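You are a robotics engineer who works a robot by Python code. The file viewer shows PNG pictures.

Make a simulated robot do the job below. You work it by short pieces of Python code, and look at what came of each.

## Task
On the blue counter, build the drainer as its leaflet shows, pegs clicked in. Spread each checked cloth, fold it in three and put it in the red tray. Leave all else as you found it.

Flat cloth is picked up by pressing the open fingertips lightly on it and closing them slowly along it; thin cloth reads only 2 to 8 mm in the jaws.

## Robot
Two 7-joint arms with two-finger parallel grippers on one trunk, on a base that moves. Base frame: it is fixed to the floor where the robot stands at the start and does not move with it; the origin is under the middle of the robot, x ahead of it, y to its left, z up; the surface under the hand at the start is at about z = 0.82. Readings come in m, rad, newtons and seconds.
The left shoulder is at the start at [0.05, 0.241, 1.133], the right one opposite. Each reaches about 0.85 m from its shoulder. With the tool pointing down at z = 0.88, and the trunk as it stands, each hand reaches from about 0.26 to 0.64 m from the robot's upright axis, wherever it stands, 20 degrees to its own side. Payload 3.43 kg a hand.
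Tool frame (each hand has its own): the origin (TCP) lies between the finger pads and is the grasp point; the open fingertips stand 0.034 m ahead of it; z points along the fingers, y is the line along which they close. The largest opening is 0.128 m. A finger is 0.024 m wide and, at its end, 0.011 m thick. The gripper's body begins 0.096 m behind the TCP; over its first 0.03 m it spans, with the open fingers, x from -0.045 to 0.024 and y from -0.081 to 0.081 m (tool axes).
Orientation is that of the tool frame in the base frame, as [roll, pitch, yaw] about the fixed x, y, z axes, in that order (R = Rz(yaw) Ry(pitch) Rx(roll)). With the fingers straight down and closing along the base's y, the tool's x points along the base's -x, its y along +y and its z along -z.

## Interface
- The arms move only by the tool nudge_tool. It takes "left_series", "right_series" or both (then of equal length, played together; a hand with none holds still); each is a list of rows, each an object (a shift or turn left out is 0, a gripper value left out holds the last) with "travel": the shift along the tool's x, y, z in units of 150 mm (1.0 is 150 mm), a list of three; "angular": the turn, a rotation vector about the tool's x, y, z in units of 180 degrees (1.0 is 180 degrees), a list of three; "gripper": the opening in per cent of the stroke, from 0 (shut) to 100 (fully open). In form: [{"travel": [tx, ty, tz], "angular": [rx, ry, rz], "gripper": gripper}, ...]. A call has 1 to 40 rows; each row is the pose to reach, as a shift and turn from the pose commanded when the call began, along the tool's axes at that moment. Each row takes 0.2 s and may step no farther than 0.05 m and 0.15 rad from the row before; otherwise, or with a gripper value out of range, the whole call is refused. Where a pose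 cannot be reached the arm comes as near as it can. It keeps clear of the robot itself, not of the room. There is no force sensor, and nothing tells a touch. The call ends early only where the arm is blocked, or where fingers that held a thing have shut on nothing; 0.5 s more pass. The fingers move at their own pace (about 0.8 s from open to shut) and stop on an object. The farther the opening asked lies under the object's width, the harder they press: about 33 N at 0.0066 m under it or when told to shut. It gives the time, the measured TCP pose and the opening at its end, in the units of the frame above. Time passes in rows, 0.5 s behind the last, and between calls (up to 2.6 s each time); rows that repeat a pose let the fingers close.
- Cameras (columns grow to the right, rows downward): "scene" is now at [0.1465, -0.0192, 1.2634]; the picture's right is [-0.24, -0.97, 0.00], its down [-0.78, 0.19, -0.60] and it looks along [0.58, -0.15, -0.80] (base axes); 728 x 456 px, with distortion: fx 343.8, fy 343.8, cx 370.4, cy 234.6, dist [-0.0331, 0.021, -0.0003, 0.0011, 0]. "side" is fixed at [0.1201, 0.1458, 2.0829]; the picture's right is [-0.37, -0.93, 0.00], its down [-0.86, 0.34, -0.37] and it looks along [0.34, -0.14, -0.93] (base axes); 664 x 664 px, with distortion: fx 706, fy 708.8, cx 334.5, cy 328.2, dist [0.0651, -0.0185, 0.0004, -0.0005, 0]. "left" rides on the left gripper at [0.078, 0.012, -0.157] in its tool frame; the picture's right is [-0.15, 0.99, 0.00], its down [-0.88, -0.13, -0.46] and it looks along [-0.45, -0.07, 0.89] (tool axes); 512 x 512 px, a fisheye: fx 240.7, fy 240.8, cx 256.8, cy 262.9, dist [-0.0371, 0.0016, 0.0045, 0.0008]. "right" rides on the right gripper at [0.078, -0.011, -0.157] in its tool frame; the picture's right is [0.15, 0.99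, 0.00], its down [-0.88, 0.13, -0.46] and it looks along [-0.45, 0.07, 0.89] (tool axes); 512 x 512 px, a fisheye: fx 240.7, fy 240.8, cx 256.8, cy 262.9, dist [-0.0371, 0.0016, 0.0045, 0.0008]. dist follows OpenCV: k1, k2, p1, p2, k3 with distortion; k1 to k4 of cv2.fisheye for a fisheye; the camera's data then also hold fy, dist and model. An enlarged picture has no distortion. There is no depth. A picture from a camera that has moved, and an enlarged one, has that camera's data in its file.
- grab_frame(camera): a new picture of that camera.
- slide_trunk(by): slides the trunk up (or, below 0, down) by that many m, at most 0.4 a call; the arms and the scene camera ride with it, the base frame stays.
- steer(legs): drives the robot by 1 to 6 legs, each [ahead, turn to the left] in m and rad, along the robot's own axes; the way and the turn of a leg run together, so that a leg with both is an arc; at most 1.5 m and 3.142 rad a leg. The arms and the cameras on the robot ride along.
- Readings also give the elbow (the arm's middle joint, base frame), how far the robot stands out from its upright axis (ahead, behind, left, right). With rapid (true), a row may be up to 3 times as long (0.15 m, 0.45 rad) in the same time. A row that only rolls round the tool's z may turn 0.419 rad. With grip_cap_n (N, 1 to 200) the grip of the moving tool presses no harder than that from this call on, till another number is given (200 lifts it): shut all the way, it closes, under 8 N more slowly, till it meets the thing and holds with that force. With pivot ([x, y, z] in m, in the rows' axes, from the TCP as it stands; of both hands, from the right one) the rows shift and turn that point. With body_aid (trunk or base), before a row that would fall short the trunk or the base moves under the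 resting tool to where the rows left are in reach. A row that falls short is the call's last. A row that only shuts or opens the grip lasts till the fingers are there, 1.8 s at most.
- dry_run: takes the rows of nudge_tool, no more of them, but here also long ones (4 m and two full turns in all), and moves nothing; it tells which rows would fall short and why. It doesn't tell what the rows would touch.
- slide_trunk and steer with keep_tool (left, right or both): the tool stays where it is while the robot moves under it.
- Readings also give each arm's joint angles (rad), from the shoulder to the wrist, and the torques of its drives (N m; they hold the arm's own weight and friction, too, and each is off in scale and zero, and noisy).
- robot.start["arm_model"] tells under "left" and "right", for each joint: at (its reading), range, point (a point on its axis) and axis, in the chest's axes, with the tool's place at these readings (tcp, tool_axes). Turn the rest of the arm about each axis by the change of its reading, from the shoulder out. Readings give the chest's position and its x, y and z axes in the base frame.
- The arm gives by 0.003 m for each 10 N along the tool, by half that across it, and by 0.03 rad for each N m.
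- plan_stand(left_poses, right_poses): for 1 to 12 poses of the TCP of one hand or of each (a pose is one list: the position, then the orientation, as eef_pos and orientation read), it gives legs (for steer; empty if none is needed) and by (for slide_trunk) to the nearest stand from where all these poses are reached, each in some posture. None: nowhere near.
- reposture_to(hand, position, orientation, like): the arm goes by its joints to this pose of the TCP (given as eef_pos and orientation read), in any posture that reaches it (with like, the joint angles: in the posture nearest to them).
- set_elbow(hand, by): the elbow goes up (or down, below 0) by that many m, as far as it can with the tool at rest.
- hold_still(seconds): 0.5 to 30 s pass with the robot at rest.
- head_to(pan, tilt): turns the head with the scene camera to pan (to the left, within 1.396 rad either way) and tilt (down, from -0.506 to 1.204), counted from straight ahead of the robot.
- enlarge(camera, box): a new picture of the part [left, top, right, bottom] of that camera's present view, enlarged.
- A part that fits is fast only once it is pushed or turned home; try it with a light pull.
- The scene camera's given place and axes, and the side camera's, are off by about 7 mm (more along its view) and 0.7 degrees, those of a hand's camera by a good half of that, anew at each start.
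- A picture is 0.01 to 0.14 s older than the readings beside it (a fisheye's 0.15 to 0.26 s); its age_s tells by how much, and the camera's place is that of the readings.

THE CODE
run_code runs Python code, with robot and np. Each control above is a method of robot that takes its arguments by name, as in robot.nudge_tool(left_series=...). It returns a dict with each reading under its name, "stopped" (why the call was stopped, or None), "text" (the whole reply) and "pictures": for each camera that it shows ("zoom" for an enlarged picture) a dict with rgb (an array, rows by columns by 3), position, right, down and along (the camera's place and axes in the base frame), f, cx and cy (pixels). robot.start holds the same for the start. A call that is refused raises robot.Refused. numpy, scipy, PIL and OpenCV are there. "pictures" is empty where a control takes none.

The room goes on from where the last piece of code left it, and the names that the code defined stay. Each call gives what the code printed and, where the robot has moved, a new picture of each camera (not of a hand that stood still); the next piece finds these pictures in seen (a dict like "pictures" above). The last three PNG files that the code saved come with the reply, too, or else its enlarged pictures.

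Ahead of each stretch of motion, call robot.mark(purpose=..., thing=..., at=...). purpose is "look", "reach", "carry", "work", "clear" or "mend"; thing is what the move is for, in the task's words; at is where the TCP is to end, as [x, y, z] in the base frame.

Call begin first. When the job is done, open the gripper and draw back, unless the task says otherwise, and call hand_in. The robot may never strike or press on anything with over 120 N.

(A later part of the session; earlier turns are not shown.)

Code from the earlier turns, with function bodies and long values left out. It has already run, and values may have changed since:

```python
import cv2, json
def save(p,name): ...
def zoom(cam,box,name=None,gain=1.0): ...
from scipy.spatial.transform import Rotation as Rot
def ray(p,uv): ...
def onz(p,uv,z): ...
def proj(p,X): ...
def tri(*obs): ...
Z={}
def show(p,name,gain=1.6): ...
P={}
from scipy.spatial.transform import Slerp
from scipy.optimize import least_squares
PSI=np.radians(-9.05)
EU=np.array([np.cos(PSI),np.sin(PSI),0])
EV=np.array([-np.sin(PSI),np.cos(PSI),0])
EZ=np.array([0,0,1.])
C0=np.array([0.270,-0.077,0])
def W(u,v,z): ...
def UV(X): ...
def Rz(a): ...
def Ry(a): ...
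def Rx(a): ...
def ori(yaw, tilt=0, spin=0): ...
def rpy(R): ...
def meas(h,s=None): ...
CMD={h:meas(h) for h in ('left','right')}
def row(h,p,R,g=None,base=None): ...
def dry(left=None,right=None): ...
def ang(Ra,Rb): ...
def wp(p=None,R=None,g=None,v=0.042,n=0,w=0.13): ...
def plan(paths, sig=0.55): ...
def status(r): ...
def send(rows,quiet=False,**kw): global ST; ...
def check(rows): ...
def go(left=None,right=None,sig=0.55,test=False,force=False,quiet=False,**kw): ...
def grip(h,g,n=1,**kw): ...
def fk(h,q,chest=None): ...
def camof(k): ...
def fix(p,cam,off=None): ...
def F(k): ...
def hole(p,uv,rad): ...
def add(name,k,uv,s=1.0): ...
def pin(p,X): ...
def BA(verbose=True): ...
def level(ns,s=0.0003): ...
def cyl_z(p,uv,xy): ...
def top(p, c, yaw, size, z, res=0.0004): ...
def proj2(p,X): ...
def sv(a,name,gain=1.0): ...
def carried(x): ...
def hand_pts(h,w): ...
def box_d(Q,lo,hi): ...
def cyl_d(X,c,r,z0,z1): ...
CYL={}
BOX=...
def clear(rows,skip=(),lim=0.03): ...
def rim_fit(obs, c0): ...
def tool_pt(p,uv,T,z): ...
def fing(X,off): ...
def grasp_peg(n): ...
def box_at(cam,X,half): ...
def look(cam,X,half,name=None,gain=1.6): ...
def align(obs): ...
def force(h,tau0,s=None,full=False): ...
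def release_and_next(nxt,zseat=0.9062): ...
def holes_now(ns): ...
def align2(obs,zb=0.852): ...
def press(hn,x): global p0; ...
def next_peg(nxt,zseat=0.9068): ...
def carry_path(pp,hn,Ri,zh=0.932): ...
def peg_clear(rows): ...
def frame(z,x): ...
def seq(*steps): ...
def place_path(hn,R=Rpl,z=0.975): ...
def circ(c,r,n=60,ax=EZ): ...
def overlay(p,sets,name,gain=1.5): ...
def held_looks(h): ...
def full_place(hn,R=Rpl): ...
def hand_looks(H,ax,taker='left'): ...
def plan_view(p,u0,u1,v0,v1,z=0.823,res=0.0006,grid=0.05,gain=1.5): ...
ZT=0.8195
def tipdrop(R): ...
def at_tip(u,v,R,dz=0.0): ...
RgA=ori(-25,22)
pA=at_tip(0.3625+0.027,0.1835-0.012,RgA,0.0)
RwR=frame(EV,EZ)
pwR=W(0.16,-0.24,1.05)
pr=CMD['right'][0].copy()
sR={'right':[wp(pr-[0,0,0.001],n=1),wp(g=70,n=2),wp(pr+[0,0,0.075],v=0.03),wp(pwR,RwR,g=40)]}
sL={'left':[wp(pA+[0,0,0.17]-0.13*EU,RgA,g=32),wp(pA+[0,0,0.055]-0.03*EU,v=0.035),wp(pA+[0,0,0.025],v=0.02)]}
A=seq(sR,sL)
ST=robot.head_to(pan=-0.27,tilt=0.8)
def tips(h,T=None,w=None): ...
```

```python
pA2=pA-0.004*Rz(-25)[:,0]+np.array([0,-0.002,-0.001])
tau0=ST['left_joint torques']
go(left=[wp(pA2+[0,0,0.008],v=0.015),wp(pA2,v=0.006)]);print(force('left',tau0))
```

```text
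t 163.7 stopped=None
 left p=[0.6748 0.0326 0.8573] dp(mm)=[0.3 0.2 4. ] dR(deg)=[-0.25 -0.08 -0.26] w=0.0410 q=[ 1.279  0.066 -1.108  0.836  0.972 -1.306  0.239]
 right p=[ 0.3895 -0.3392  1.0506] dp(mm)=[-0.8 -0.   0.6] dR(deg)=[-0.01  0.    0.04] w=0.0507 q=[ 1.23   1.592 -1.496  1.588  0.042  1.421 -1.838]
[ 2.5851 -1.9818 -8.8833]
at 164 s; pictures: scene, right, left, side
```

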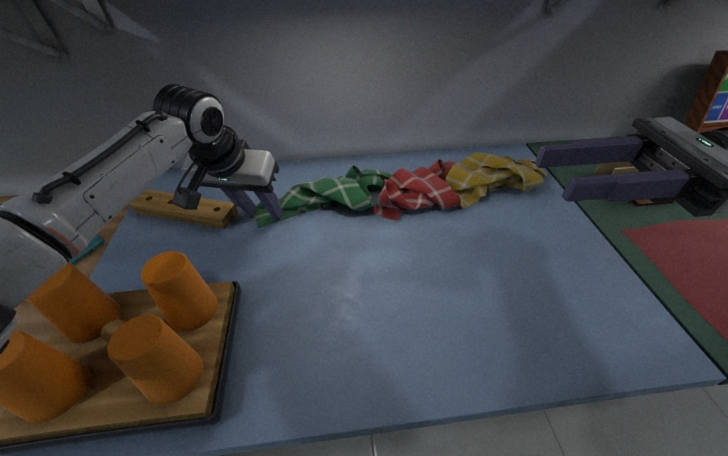

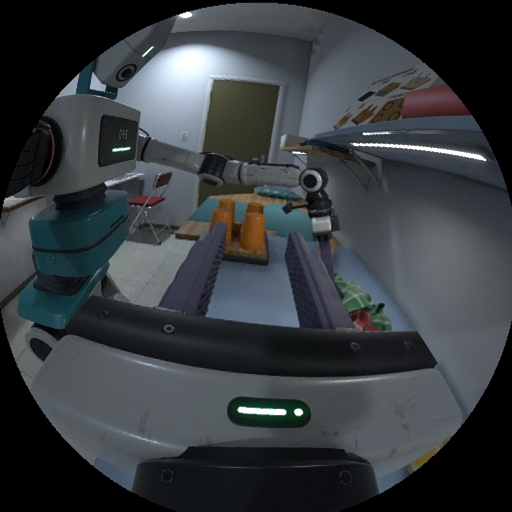

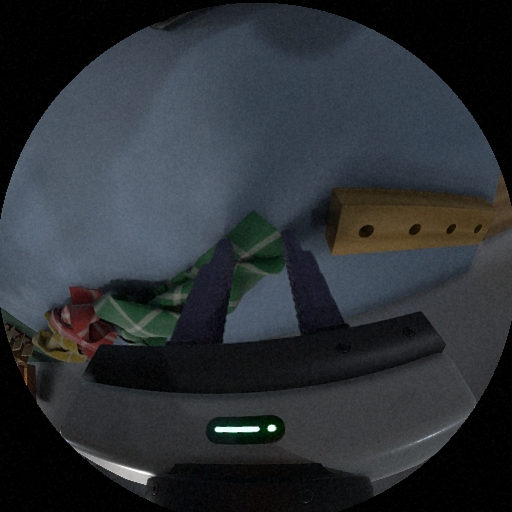

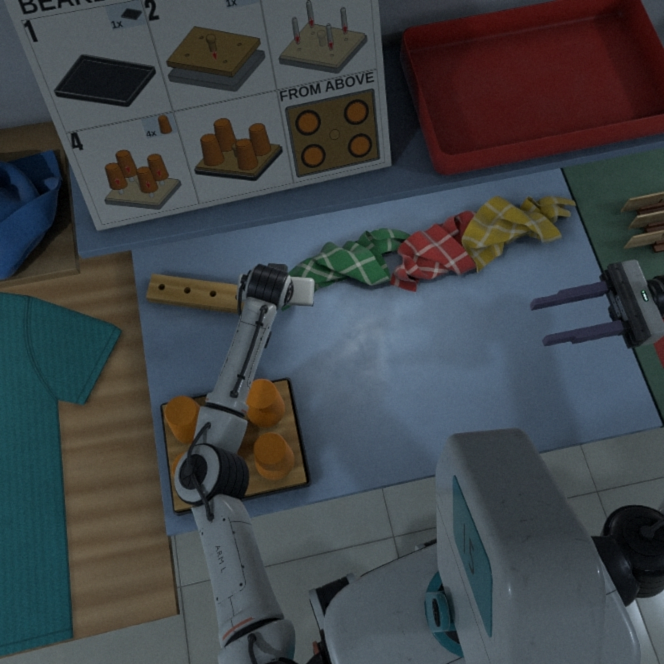

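```python
def pinch(hs,g0,dz=0.0,steps=(0.75,0.5),cap=30):
    rows={}
    for h in hs:
        p,R=CMD[h];p=p+[0,0,dz]
        gs=[max(11,g0*s) for s in steps]+[0,0,0]
        rows[h]=[(p,R,g) for g in gs]
    return send(rows,grip_cap_n=cap)
robot.mark(purpose='work',thing='green checked cloth',at=pA2.tolist())
pinch(['left'],32,0.002,steps=(0.8,0.6,0.4))
look('left',pA2-[0,0,0.03],50,'a.png',2.0);look('scene',P['gA'],65,'b.png',1.6);
```

```text
t 167.2 stopped=None
 left p=[0.6749 0.0326 0.8576] dp(mm)=[0.4 0.2 2.3] dR(deg)=[-0.29 -0.18  0.02] w=0.0027 q=[ 1.286  0.072 -1.136  0.84   0.99  -1.295  0.255]
 right p=[ 0.3897 -0.3392  1.0504] dp(mm)=[-0.6 -0.   0.4] dR(deg)=[-0.01  0.01  0.04] w=0.0507 q=[ 1.229  1.59  -1.497  1.587  0.044  1.421 -1.843]
at 167 s; pictures: scene, right, left, side, a.png, b.png
```

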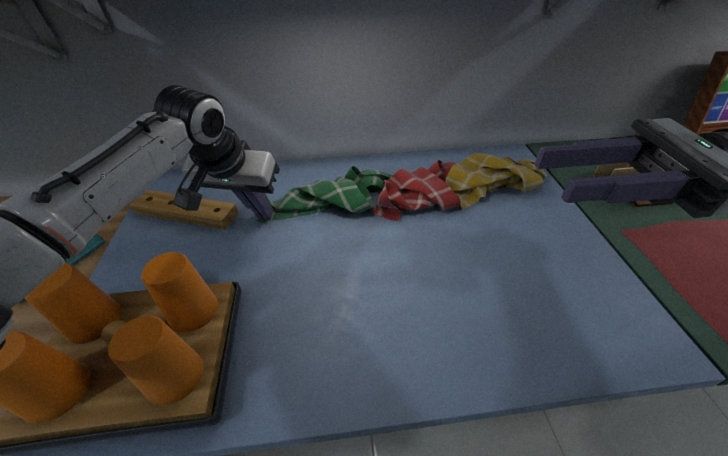

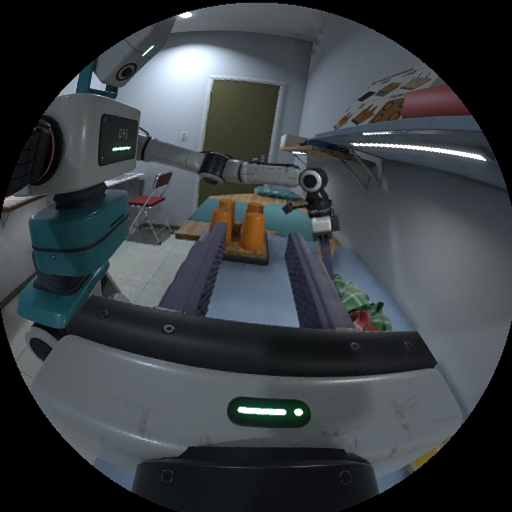

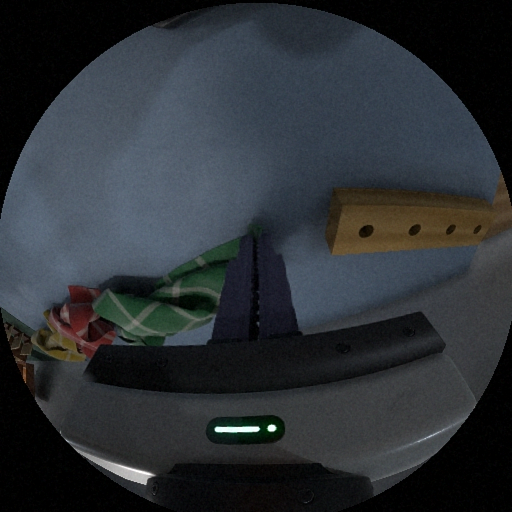

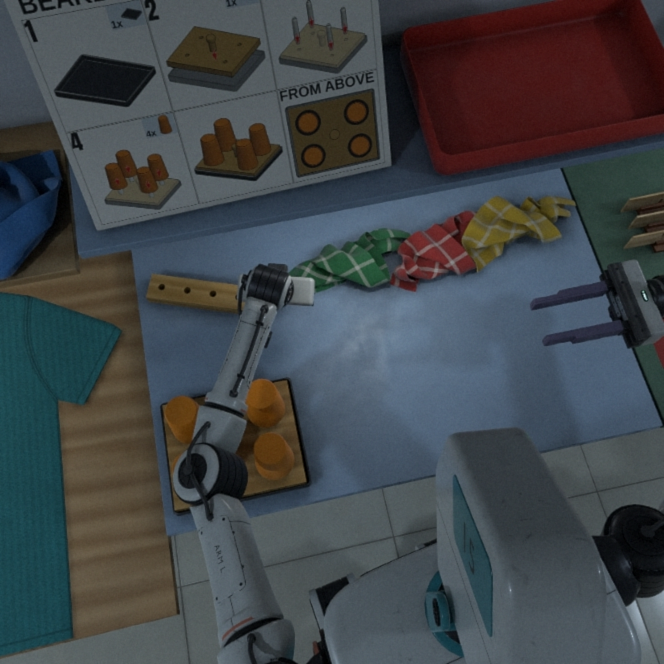

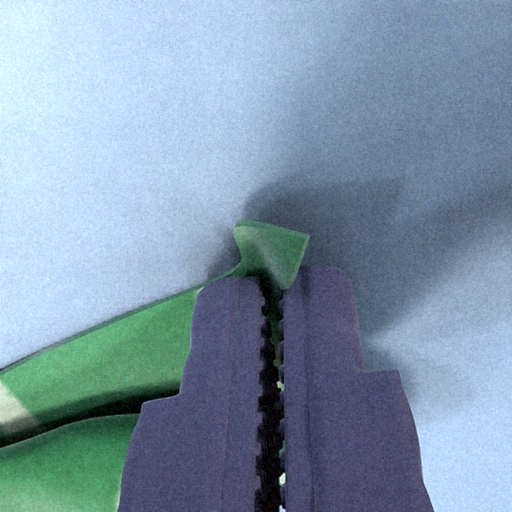

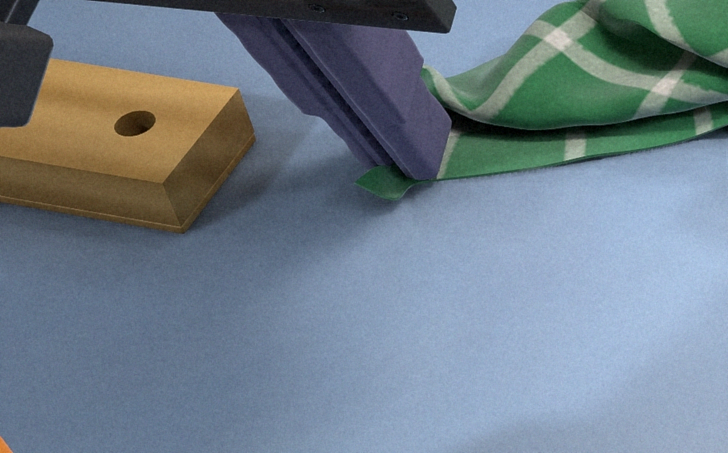

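```python
p=CMD['left'][0].copy();Rh=ori(-60,55);ph=W(0.19,0.03,1.24)
s={'left':[wp(p+[0,0,0.02],v=0.015),wp(W(0.29,0.12,0.95),ori(-30,30),v=0.03),wp(W(0.22,0.06,1.10),ori(-45,45),v=0.035),wp(ph,Rh,v=0.03)]}
rows=go(**s,test=True);clear(rows,lim=0.05)
robot.mark(purpose='work',thing='green checked cloth',at=ph.tolist())
go(**s,sig=0.8)
```

```text
18 rows: every row is in reach
clearance: {'l:counter': (0.003, 0), 'l:rack': (0.032, 0), 'l:GFR': (0.028, 0)}
t 171.5 stopped=None
 left p=[ 0.4623 -0.0777  1.24  ] dp(mm)=[-0.1 -0.4  0. ] dR(deg)=[-0.06  0.1   0.04] w=0.0025 q=[ 1.588  0.215 -0.744  1.737  1.314 -1.513  0.384]
 right p=[ 0.3899 -0.3393  1.0505] dp(mm)=[-0.4 -0.1  0.5] dR(deg)=[-0.01  0.01  0.04] w=0.0507 q=[ 1.227  1.588 -1.499  1.585  0.044  1.422 -1.847]
at 172 s; pictures: scene, right, left, side
```

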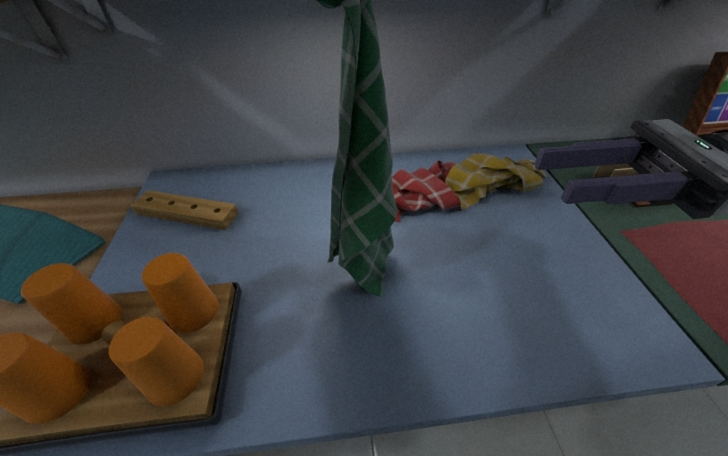

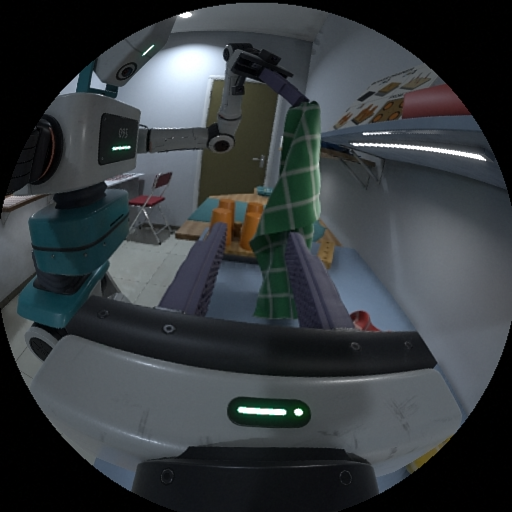

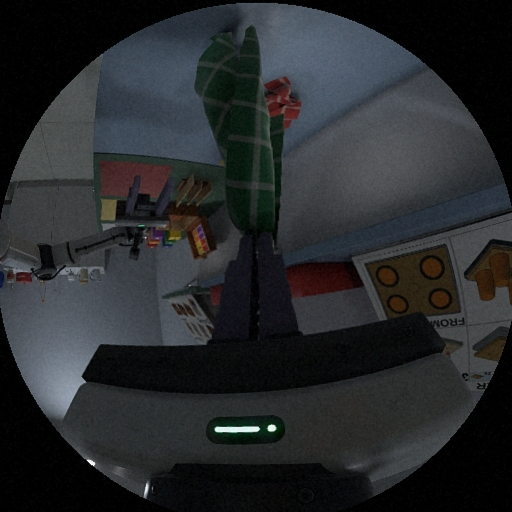

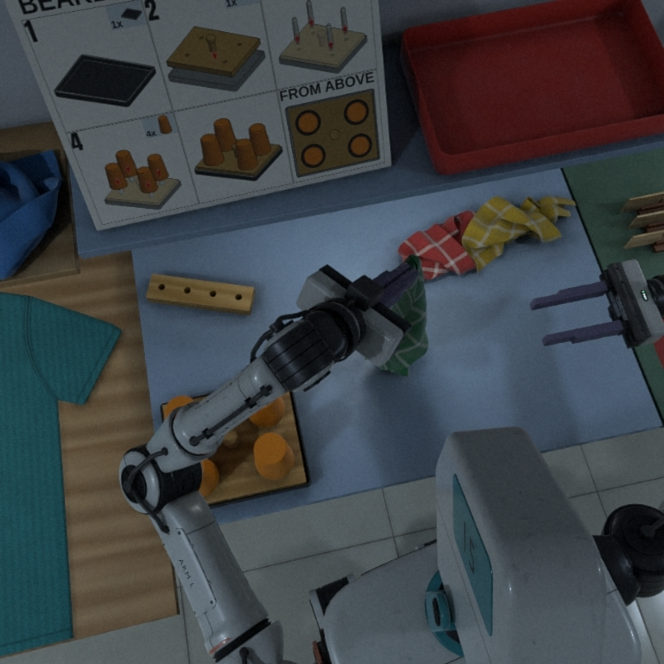

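```python
a=fix(zoom('scene',[250,140,490,310],'a.png',2.2),'scene');b=fix(zoom('right',[200,170,370,340],'b.png',1.5),'right');c=fix(zoom('left',[185,15,305,135],'c.png',2.2),'left')
```

```text
at 174 s; pictures: a.png, b.png, c.png
```

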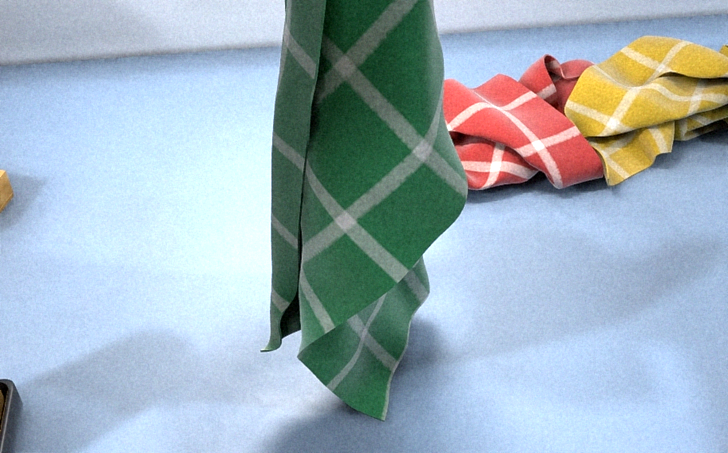

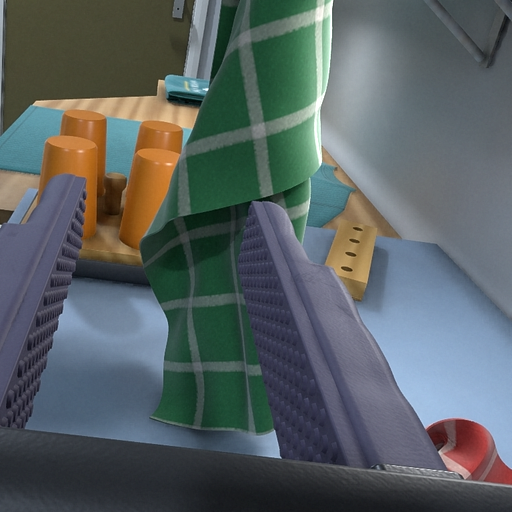

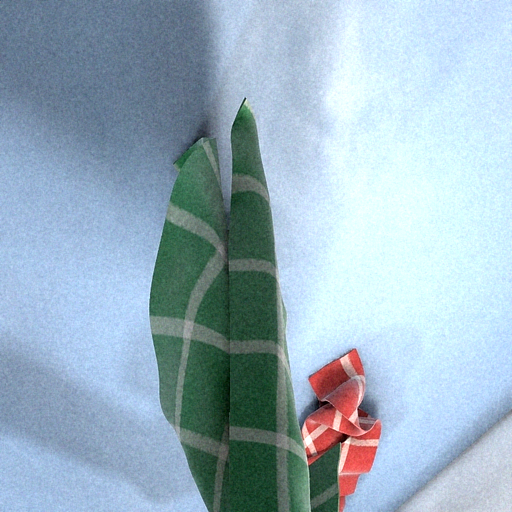

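```python
X,e=tri((a,(384,420)),(b,(150,417)));print('low',UV(X),e);gLow=X
X,e=tri((a,(262,351)),(c,(245,98)));print('left',UV(X),e);gLeft=X
X,e=tri((a,(298,357)),(b,(141,245)));print('fold',UV(X),e)
tipL=meas('left')[0]+0.03*meas('left')[1][:,2];print(UV(tipL),np.linalg.norm(tipL-gLow),np.linalg.norm(tipL-gLeft))
a2=fix(zoom('scene',[230,0,500,170],'a.png',2.5),'scene');b2=fix(zoom('right',[230,85,390,245],'b.png',1.5),'right');c2=fix(zoom('left',[185,90,335,245],'c.png',2.4),'left')
```

```text
low [ 0.1808 -0.0178  0.8209] [0.0, 0.0]
left [0.1964 0.049  0.8747] [0.0012, 0.0012]
fold [0.1519 0.0303 0.9339] [0.007, 0.007]
[0.2055 0.0105 1.2228] 0.40360406067806004 0.35031367551248216
at 174 s; pictures: a.png, b.png, c.png
```

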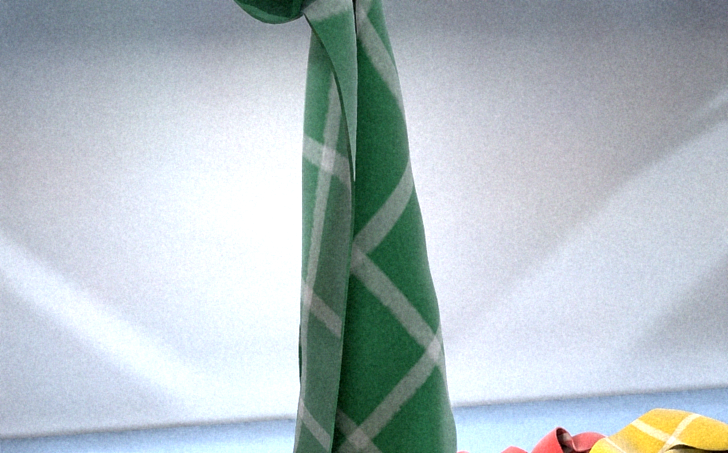

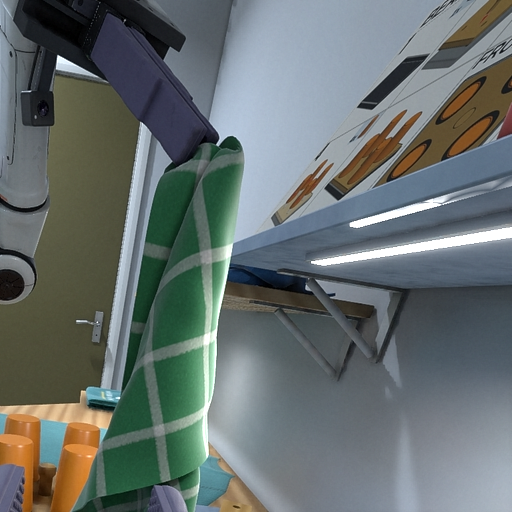

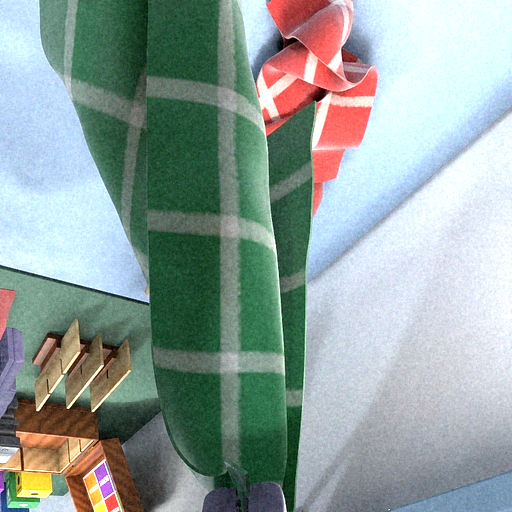

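```python
X,e=tri((c2,(316,102)),(b,(321,165)));print('short',UV(X),e,np.linalg.norm(tipL-X))
p=F('r2_cups')
for n,uv in {'bin':(88,303),'leg':(83,208),'leg2':(85,335),'wheelR':(200,225),'wheelL':(203,165)}.items(): print(n,onz(p,uv,0.0))
rr=fix(robot.grab_frame(camera='right')['pictures']['right'],'right')
for n,uv in {'torso top':(130,193),'torso low':(124,240),'chest':(139,135),'lower':(106,290)}.items():
    o,d=ray(rr,uv);print(n,o+d*(-0.08-o[1])/d[1])
zoom('right',[0,130,220,380],'a.png',1.6)
# emulate the new stand: poses there, expressed for the robot as it stands now
def emu(path,stand=(-0.28,-0.17),dz=0.09):
    o=W(*stand,0);Rm=Rz(np.degrees(PSI))
    return [(Rm.T@(np.array(p)-o)-[0,0,dz],Rm.T@R) for p,R in path]
H0=np.degrees(PSI);u0,v0=0.16,-0.17;zz=0.856
def oL(yaw=0,tilt=0,spin=0): return ori(H0+yaw,tilt,spin)
print('fold1',dry(left=emu([(W(0.255,v0+0.165,1.0),oL()),(W(0.255,v0+0.165,zz),oL()),(W(0.255,v0+0.05,zz+0.09),oL()),(W(0.255,v0-0.05,zz),oL())]),
 right=emu([(W(0.065,v0-0.1,1.0),oL(90,0,180)),(W(0.065,v0+0.165,zz),oL(90,0,180)),(W(0.065,v0+0.05,zz+0.09),oL(90,0,180)),(W(0.065,v0-0.05,zz),oL(90,0,180))])))
print('fold2',dry(left=emu([(W(0.065,v0+0.1,1.0),oL()),(W(0.065,v0-0.165,zz),oL()),(W(0.065,v0-0.05,zz+0.09),oL()),(W(0.065,v0+0.05,zz),oL())]),
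 right=emu([(W(0.255,v0-0.25,1.0),oL(0,0,180)),(W(0.255,v0-0.165,zz),oL(0,0,180)),(W(0.255,v0-0.05,zz+0.09),oL(0,0,180)),(W(0.255,v0+0.05,zz),oL(0,0,180))])))
print('tray',dry(left=emu([(W(0.25,-0.13,1.36),oL(-10,35)),(W(0.44,-0.13,1.36),oL(-10,45)),(W(0.42,-0.13,1.26),oL(-10,45))]),
 right=emu([(W(0.25,-0.33,1.36),oL(0,35,180)),(W(0.44,-0.33,1.36),oL(0,45,180)),(W(0.42,-0.33,1.26),oL(0,45,180))])))
```

```text
short [0.2702 0.0128 1.0231] [0.0033, 0.0033] 0.2099249521841046
bin [-1.2572 -0.7635  0.    ]
leg [-1.0566  0.0806  0.    ]
leg2 [-1.3759 -1.0789  0.    ]
wheelR [-0.1011 -0.1747  0.    ]
wheelL [0.0132 0.3207 0.    ]
torso top [ 0.2029 -0.08    1.0372]
torso low [ 0.1864 -0.08    0.9458]
chest [ 0.2148 -0.08    1.1411]
lower [ 0.1245 -0.08    0.825 ]
fold1 every row is in reach
fold2 every row is in reach
tray left hand would fall short: row 2 (row 2: the arm is stretched; short by 0.005 m and 0.0 rad; another posture of the arm reaches the last pose; with body_aid the robot looks for a place from which the rows are in reach)
at 174 s; pictures: scene, right, side, a.png
```

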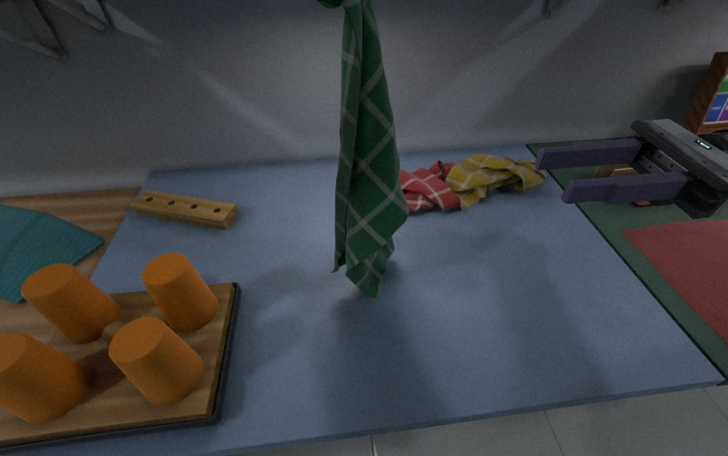

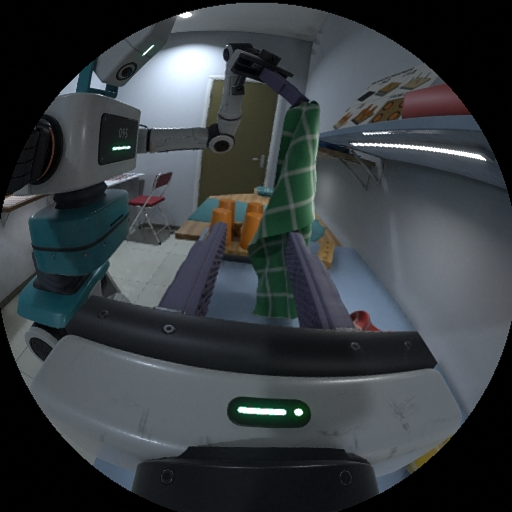

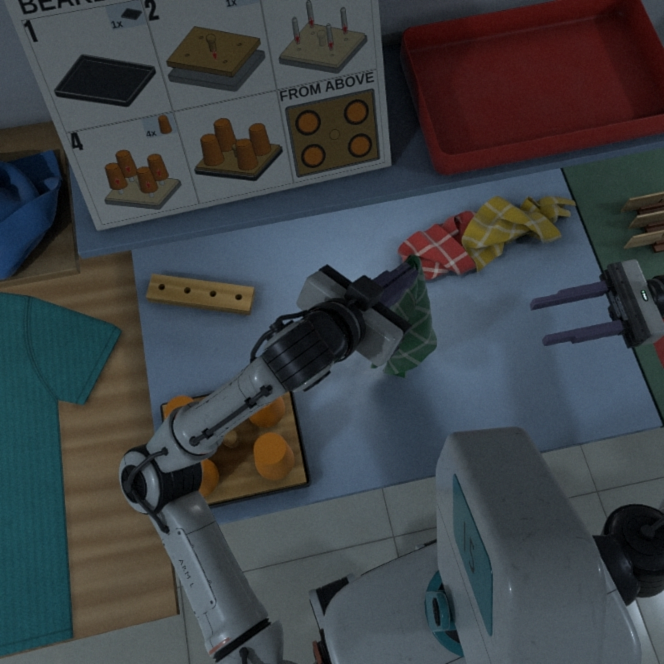

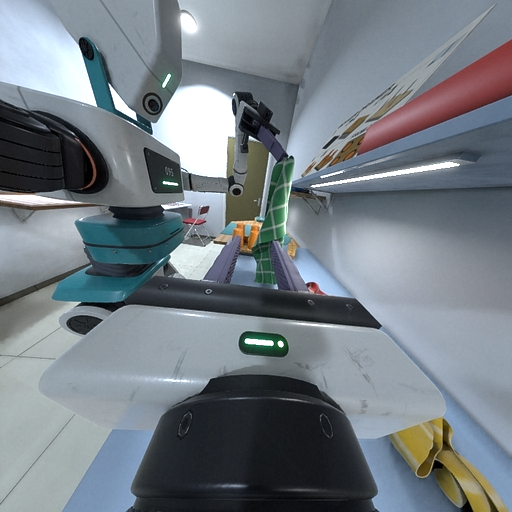

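```python
def drive(x,legs):
    x=np.array(x,float)
    for s,t in legs:
        ch=s if abs(t)<1e-6 else s*2*np.sin(t/2)/t
        x=x+[ch*np.cos(x[2]+t/2),ch*np.sin(x[2]+t/2),t]
    return x
x0=ST['robot x, y, heading'];print(x0,ST['trunk travel left (down, up)'])
goal=W(-0.272,-0.17,0)
def mk(z): return [[z[0],0.3],[0,-1.3],[z[1],PSI-x0[2]+1.0]]
sol=least_squares(lambda z:drive(x0,mk(z))[:2]-goal[:2],[-0.2,0.25]);legs=[[float(a_),float(b_)] for a_,b_ in mk(sol.x)];print(legs)
robot.mark(purpose='carry',thing='green checked cloth',at=W(0.19,-0.25,1.33).tolist())
r=robot.slide_trunk(by=0.09);print(r['stopped'])
r=robot.steer(legs=legs);ST=r;print(r['text'])
for h in CMD: CMD[h]=meas(h)
print(UV([*r['robot x, y, heading'][:2],0]),UV(CMD['left'][0]),UV(CMD['right'][0]))
```

```text
[0.0014, 0.0023, 0.002] [-0.304, 0.097]
[[-0.2796932401523028, 0.3], [0.0, -1.3], [0.3058177688956106, 0.8400477026945131]]
None
t: 183.5
left_eef_pos: [0.4188, -0.3546, 1.3301]
left_orientation: [-3.14, 0.958, 1.939]
left_gripper_width: 0.0025
left_joint angles: [1.592, 0.211, -0.738, 1.731, 1.318, -1.518, 0.38]
left_joint torques: [13.41, 0.4, 5.97, -0.13, -0.4, 0.78, 0.05]
left_elbow: [0.372, 0.028, 1.244]
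right_eef_pos: [0.3072, -0.6019, 1.1407]
right_orientation: [0.97, -1.571, -2.855]
right_gripper_width: 0.0507
right_joint angles: [1.227, 1.59, -1.494, 1.588, 0.044, 1.421, -1.84]
right_joint torques: [6.65, 5.11, 6.83, 0.93, 1.13, 0.16, 0.0]
right_elbow: [-0.048, -0.761, 1.22]
trunk travel left (down, up): [-0.394, 0.007]
robot x, y, heading: [-0.0234, -0.2039, -0.153]
stands out: [0.49, 0.28, 0.36, 0.62]
chest position: [-0.0253, -0.2064, 1.2229]
chest axes: [[0.9879, -0.1551, 0.0004], [0.1551, 0.9879, 0.0001], [-0.0004, 0.0, 1.0]]
head pan, tilt: [-0.272, 0.798]
[-0.2698 -0.1715  0.    ] [ 0.1906 -0.2507  1.3301] [ 0.1193 -0.5125  1.1407]
at 184 s; pictures: scene, right, left, side
```

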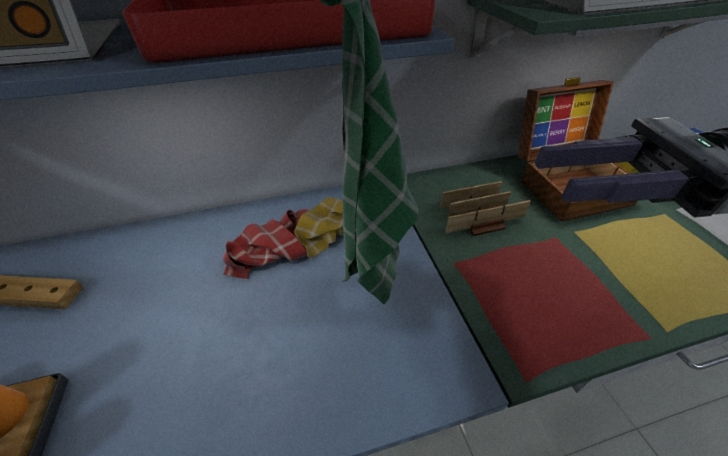

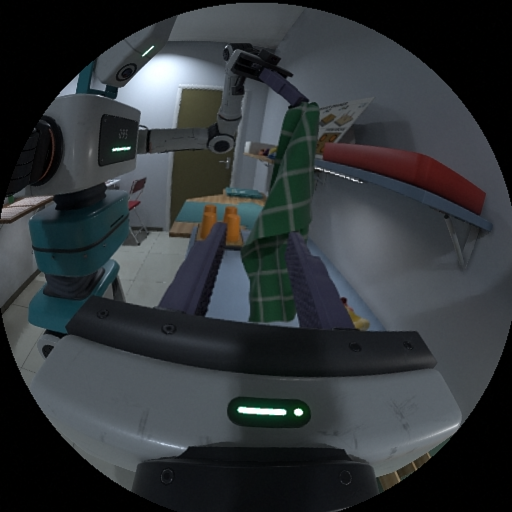

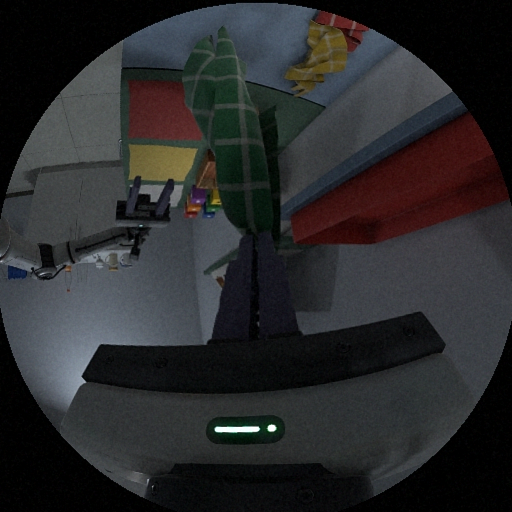

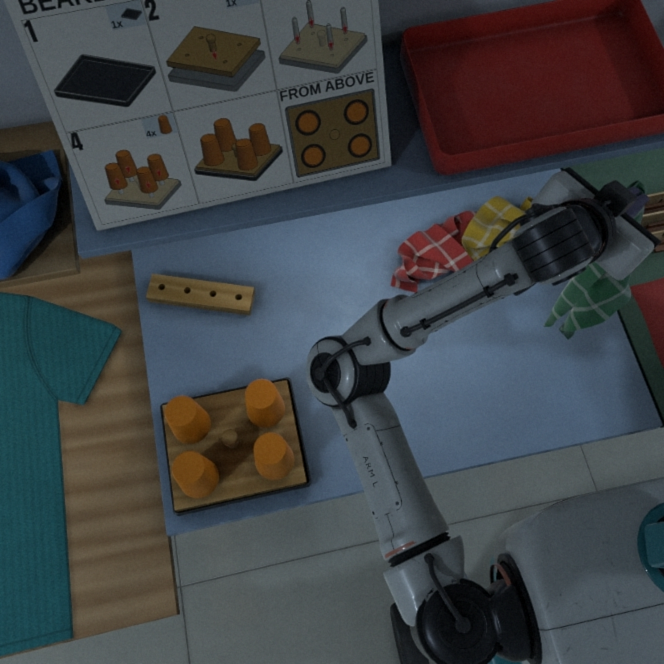

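```python
Rh=oL(15,18);ph=W(0.20,-0.08,1.335)
s={'left':[wp(ph,Rh,v=0.025,w=0.1)],'right':[wp(W(0.15,-0.31,0.98),oL(85,85,180),g=35)]}
rows=go(**s,test=True);clear(rows,lim=0.06)
robot.mark(purpose='look',thing='green checked cloth',at=CMD['left'][0].tolist())
ST=robot.head_to(pan=0.0,tilt=0.88)
robot.mark(purpose='reach',thing='green checked cloth',at=W(0.16,-0.1,0.97).tolist())
go(**s,sig=0.9)
```

```text
17 rows: every row is in reach
clearance: {}
t 192.7 stopped=None
 left p=[ 0.4552 -0.1875  1.3346] dp(mm)=[ 0.3 -0.  -0.4] dR(deg)=[0.09 0.02 0.19] w=0.0023 q=[ 2.382  0.291 -1.646  1.274  1.974 -1.848  1.25 ]
 right p=[ 0.37   -0.4066  0.9795] dp(mm)=[ 0.6  0.1 -0.5] dR(deg)=[ 0.2  -0.02 -0.23] w=0.0446 q=[ 1.028  1.134 -1.606  1.696 -0.007  0.885 -2.135]
at 193 s; pictures: scene, right, left, side
```

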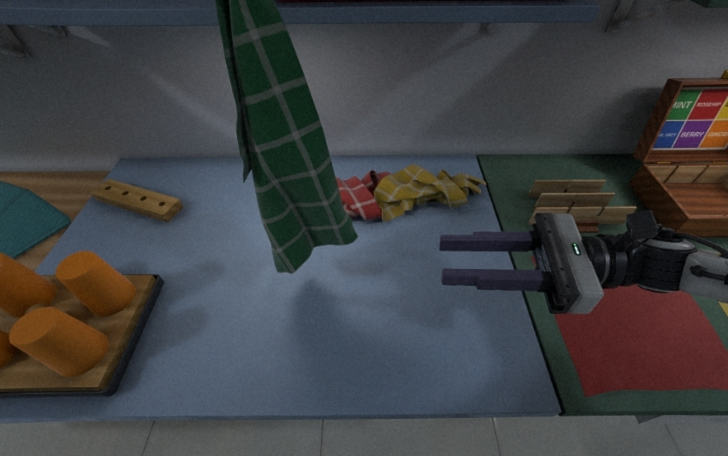

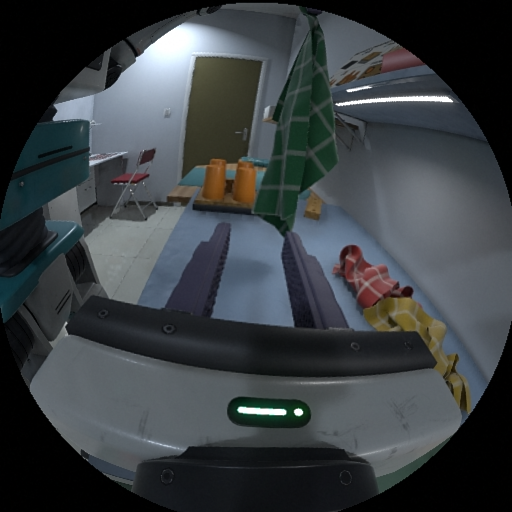

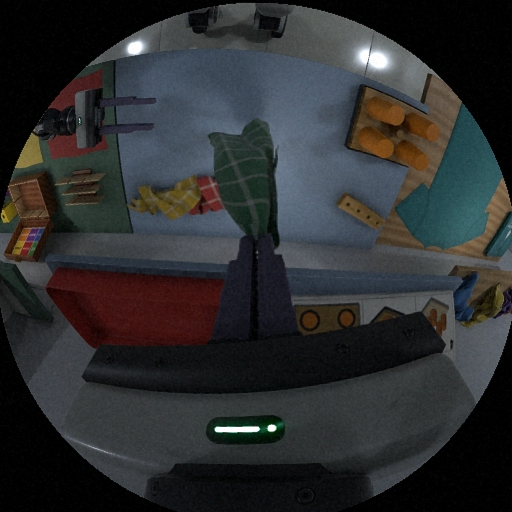

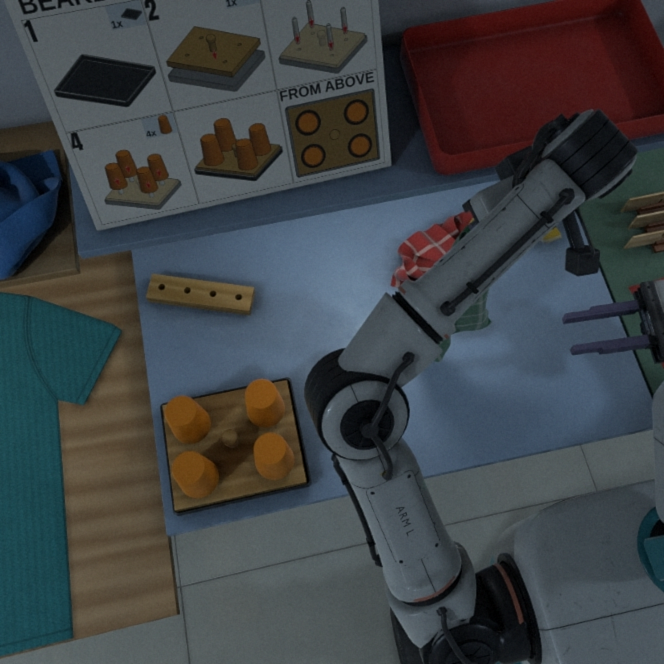

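```python
a=fix(zoom('scene',[220,150,420,290],'a.png',2.0),'scene');b=fix(zoom('right',[235,135,345,245],'b.png',1.6),'right');c=fix(zoom('left',[195,105,295,205],'c.png',2.2),'left')
```

```text
at 197 s; pictures: a.png, b.png, c.png
```

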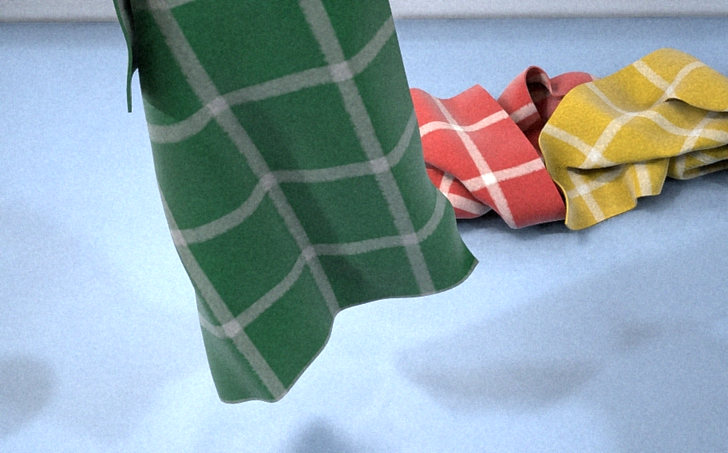

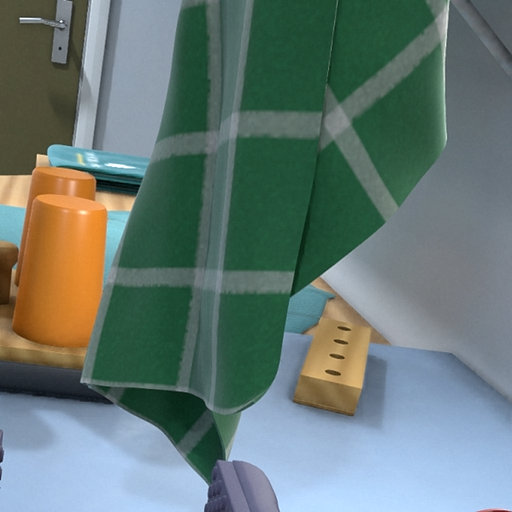

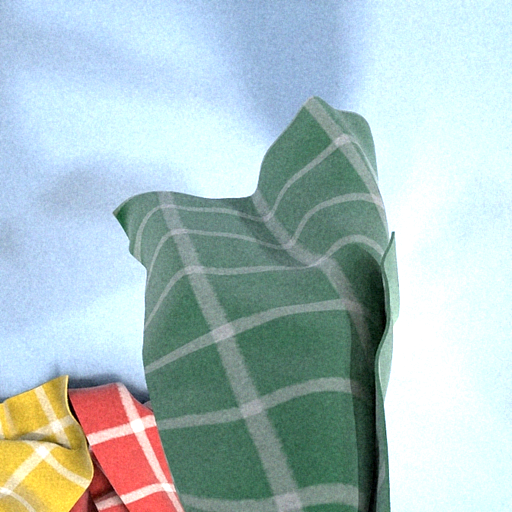

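```python
B,e=tri((a,(478,262)),(c,(112,212)));print(UV(B),e,proj2(b,B))
for ob in ([(a,(426,293)),(c,(165,193))],[(a,(445,203)),(c,(130,250))],[(a,(408,240)),(c,(168,208))],[(a,(333,316)),(c,(255,196))],[(a,(413,120)),(c,(143,262))]):
    X,e=tri(*ob);print(UV(X),e,proj2(b,X))
print(np.linalg.norm(B-(meas('left')[0]+0.03*meas('left')[1][:,2])))
```

```text
[ 0.2145 -0.1575  0.9638] [0.0005, 0.0005] [[249.5407 389.4943]]
[ 0.2065 -0.133   0.9513] [0.0005, 0.0005] [[208.346  395.4766]]
[ 0.2199 -0.145   0.9977] [0.0004, 0.0004] [[280.4058 282.4921]]
[ 0.2019 -0.1288  0.9932] [0.0004, 0.0004] [[217.6096 276.9124]]
[ 0.2066 -0.0881  0.9348] [0.0001, 0.0001] [[183.5993 393.7736]]
[ 0.2059 -0.1353  1.058 ] [0.0012, 0.0012] [[277.2081  71.8183]]
0.3515444027135161
at 197 s; pictures: none, as the robot has not moved
```

```python
def tcp_for(tip,R,d=0.034): return np.array(tip)-d*R[:,2]
Rg=oL(92,78,180);tipB=W(0.211,-0.131,0.970);pB=tcp_for(tipB,Rg)
robot.mark(purpose='reach',thing='green checked cloth',at=pB.tolist())
go(right=[wp(pB-0.05*Rg[:,2],Rg,v=0.035),wp(pB,v=0.02)])
a=look('scene',B,70,'a.png',2.0);b=look('right',B,50,'b.png',1.6)
```

```text
t 199.8 stopped=None
 left p=[ 0.4553 -0.1874  1.3345] dp(mm)=[ 0.4  0.1 -0.5] dR(deg)=[0.09 0.02 0.19] w=0.0023 q=[ 2.381  0.293 -1.644  1.274  1.972 -1.848  1.25 ]
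 right p=[ 0.4537 -0.2725  0.9771] dp(mm)=[0.  0.1 0. ] dR(deg)=[-0.04 -0.15  0.05] w=0.0446 q=[ 1.227  0.67  -1.684  1.454 -0.173  0.742 -1.864]
at 200 s; pictures: scene, right, side, a.png, b.png
```

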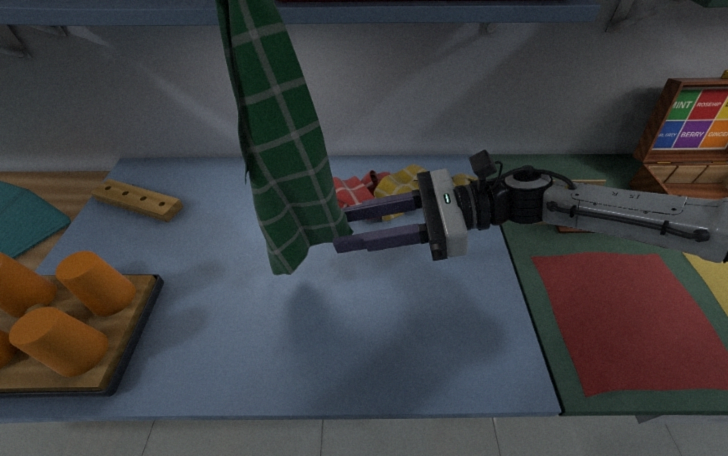

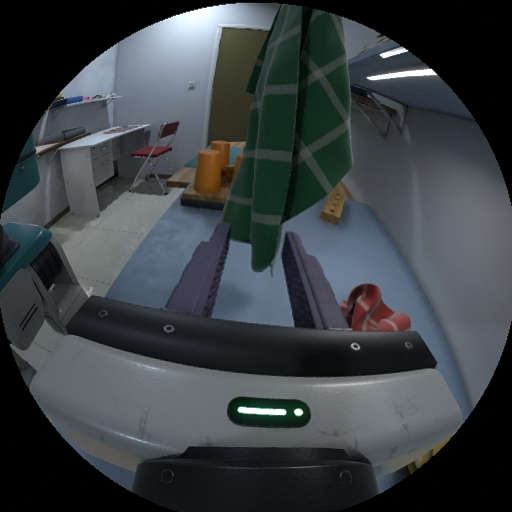

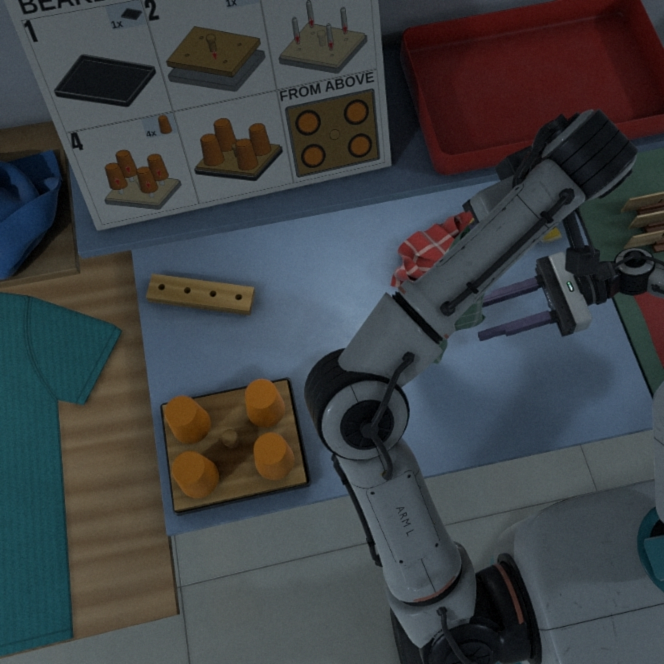

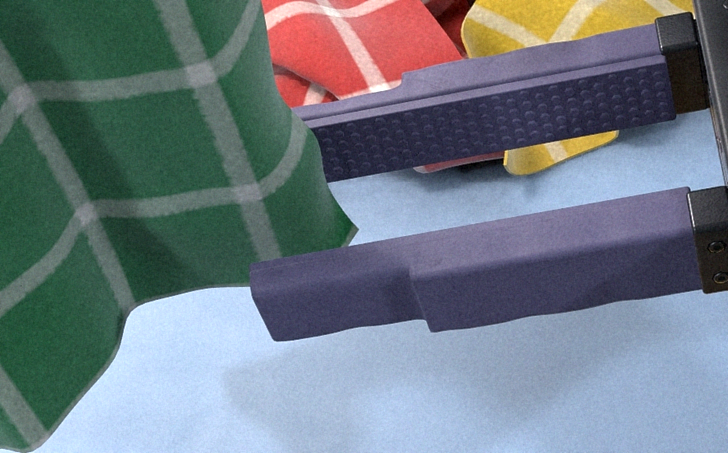

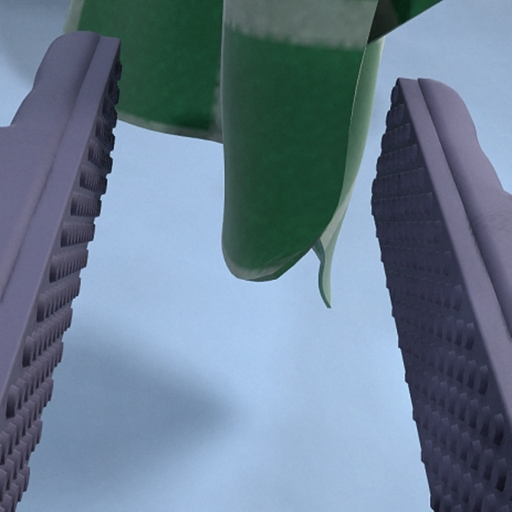

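```python
send({'right':[(*CMD['right'],0)]*3},grip_cap_n=30)
def lean(R,heading,a):
    # lean the tool so that its fingers point a degrees more toward 'heading' (relative to the counter)
    d=Rz(H0+heading)[:,0];return Rot.from_rotvec(np.radians(a)*np.cross(-EZ,d)).as_matrix()@R
PD=0.026
def pin_pt(h): return CMD[h][0]+PD*CMD[h][1][:,2]
def slerp(Ra,Rb,t): return Slerp([0,1],Rot.from_matrix([Ra,Rb]))([t]).as_matrix()[0]
def swing(aL,aR,RL,RR,n=6,v=0.04):
    # both pinch points go to aL,aR; the line between them turns at an even length
    l0,r0=pin_pt('left'),pin_pt('right');d0=l0-r0;d1=aL-aR;L=[];Rr=[]
    e0,e1=d0/np.linalg.norm(d0),d1/np.linalg.norm(d1);ax=np.cross(e0,e1);th=np.arctan2(np.linalg.norm(ax),e0@e1);ax=ax/max(np.linalg.norm(ax),1e-9)
    for t in np.linspace(0,1,n+1)[1:]:
        d=Rot.from_rotvec(ax*th*t).apply(e0)*((1-t)*np.linalg.norm(d0)+t*np.linalg.norm(d1));m=(1-t)*(l0+r0)/2+t*(aL+aR)/2
        Ra,Rb_=slerp(CMD['left'][1],RL,t),slerp(CMD['right'][1],RR,t)
        L.append(wp(tcp_for(m+d/2,Ra,PD),Ra,v=v));Rr.append(wp(tcp_for(m-d/2,Rb_,PD),Rb_,v=v))
    return {'left':L,'right':Rr}
print(np.linalg.norm(pin_pt('left')-pin_pt('right')))
v0=-0.17;hw=0.168
RL1=oL(-45,30);RR1=lean(oL(90,10,180),0,25)
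s=swing(W(0.27,v0+hw,1.10),W(0.27,v0-hw,1.10),RL1,RR1)
rows=go(**s,test=True);clear(rows,lim=0.06)
look('scene',B,70,'a.png',2.0);look('right',B,50,'b.png',1.6);
```

```text
t 200.9 stopped=None
 left p=[ 0.4553 -0.1873  1.3346] dp(mm)=[ 0.4  0.2 -0.4] dR(deg)=[0.09 0.02 0.19] w=0.0023 q=[ 2.382  0.293 -1.644  1.274  1.972 -1.848  1.25 ]
 right p=[ 0.4538 -0.2723  0.9771] dp(mm)=[0.1 0.3 0. ] dR(deg)=[-0.09 -0.14 -0.06] w=0.0021 q=[ 1.227  0.67  -1.684  1.454 -0.173  0.742 -1.864]
0.34406009351966327
12 rows: every row is in reach
clearance: {'l:shelf': (0.012, 11), 'l:leaflet': (0.033, 11), 'r:shelf': (0.021, 9)}
at 201 s; pictures: scene, right, side, a.png, b.png
```

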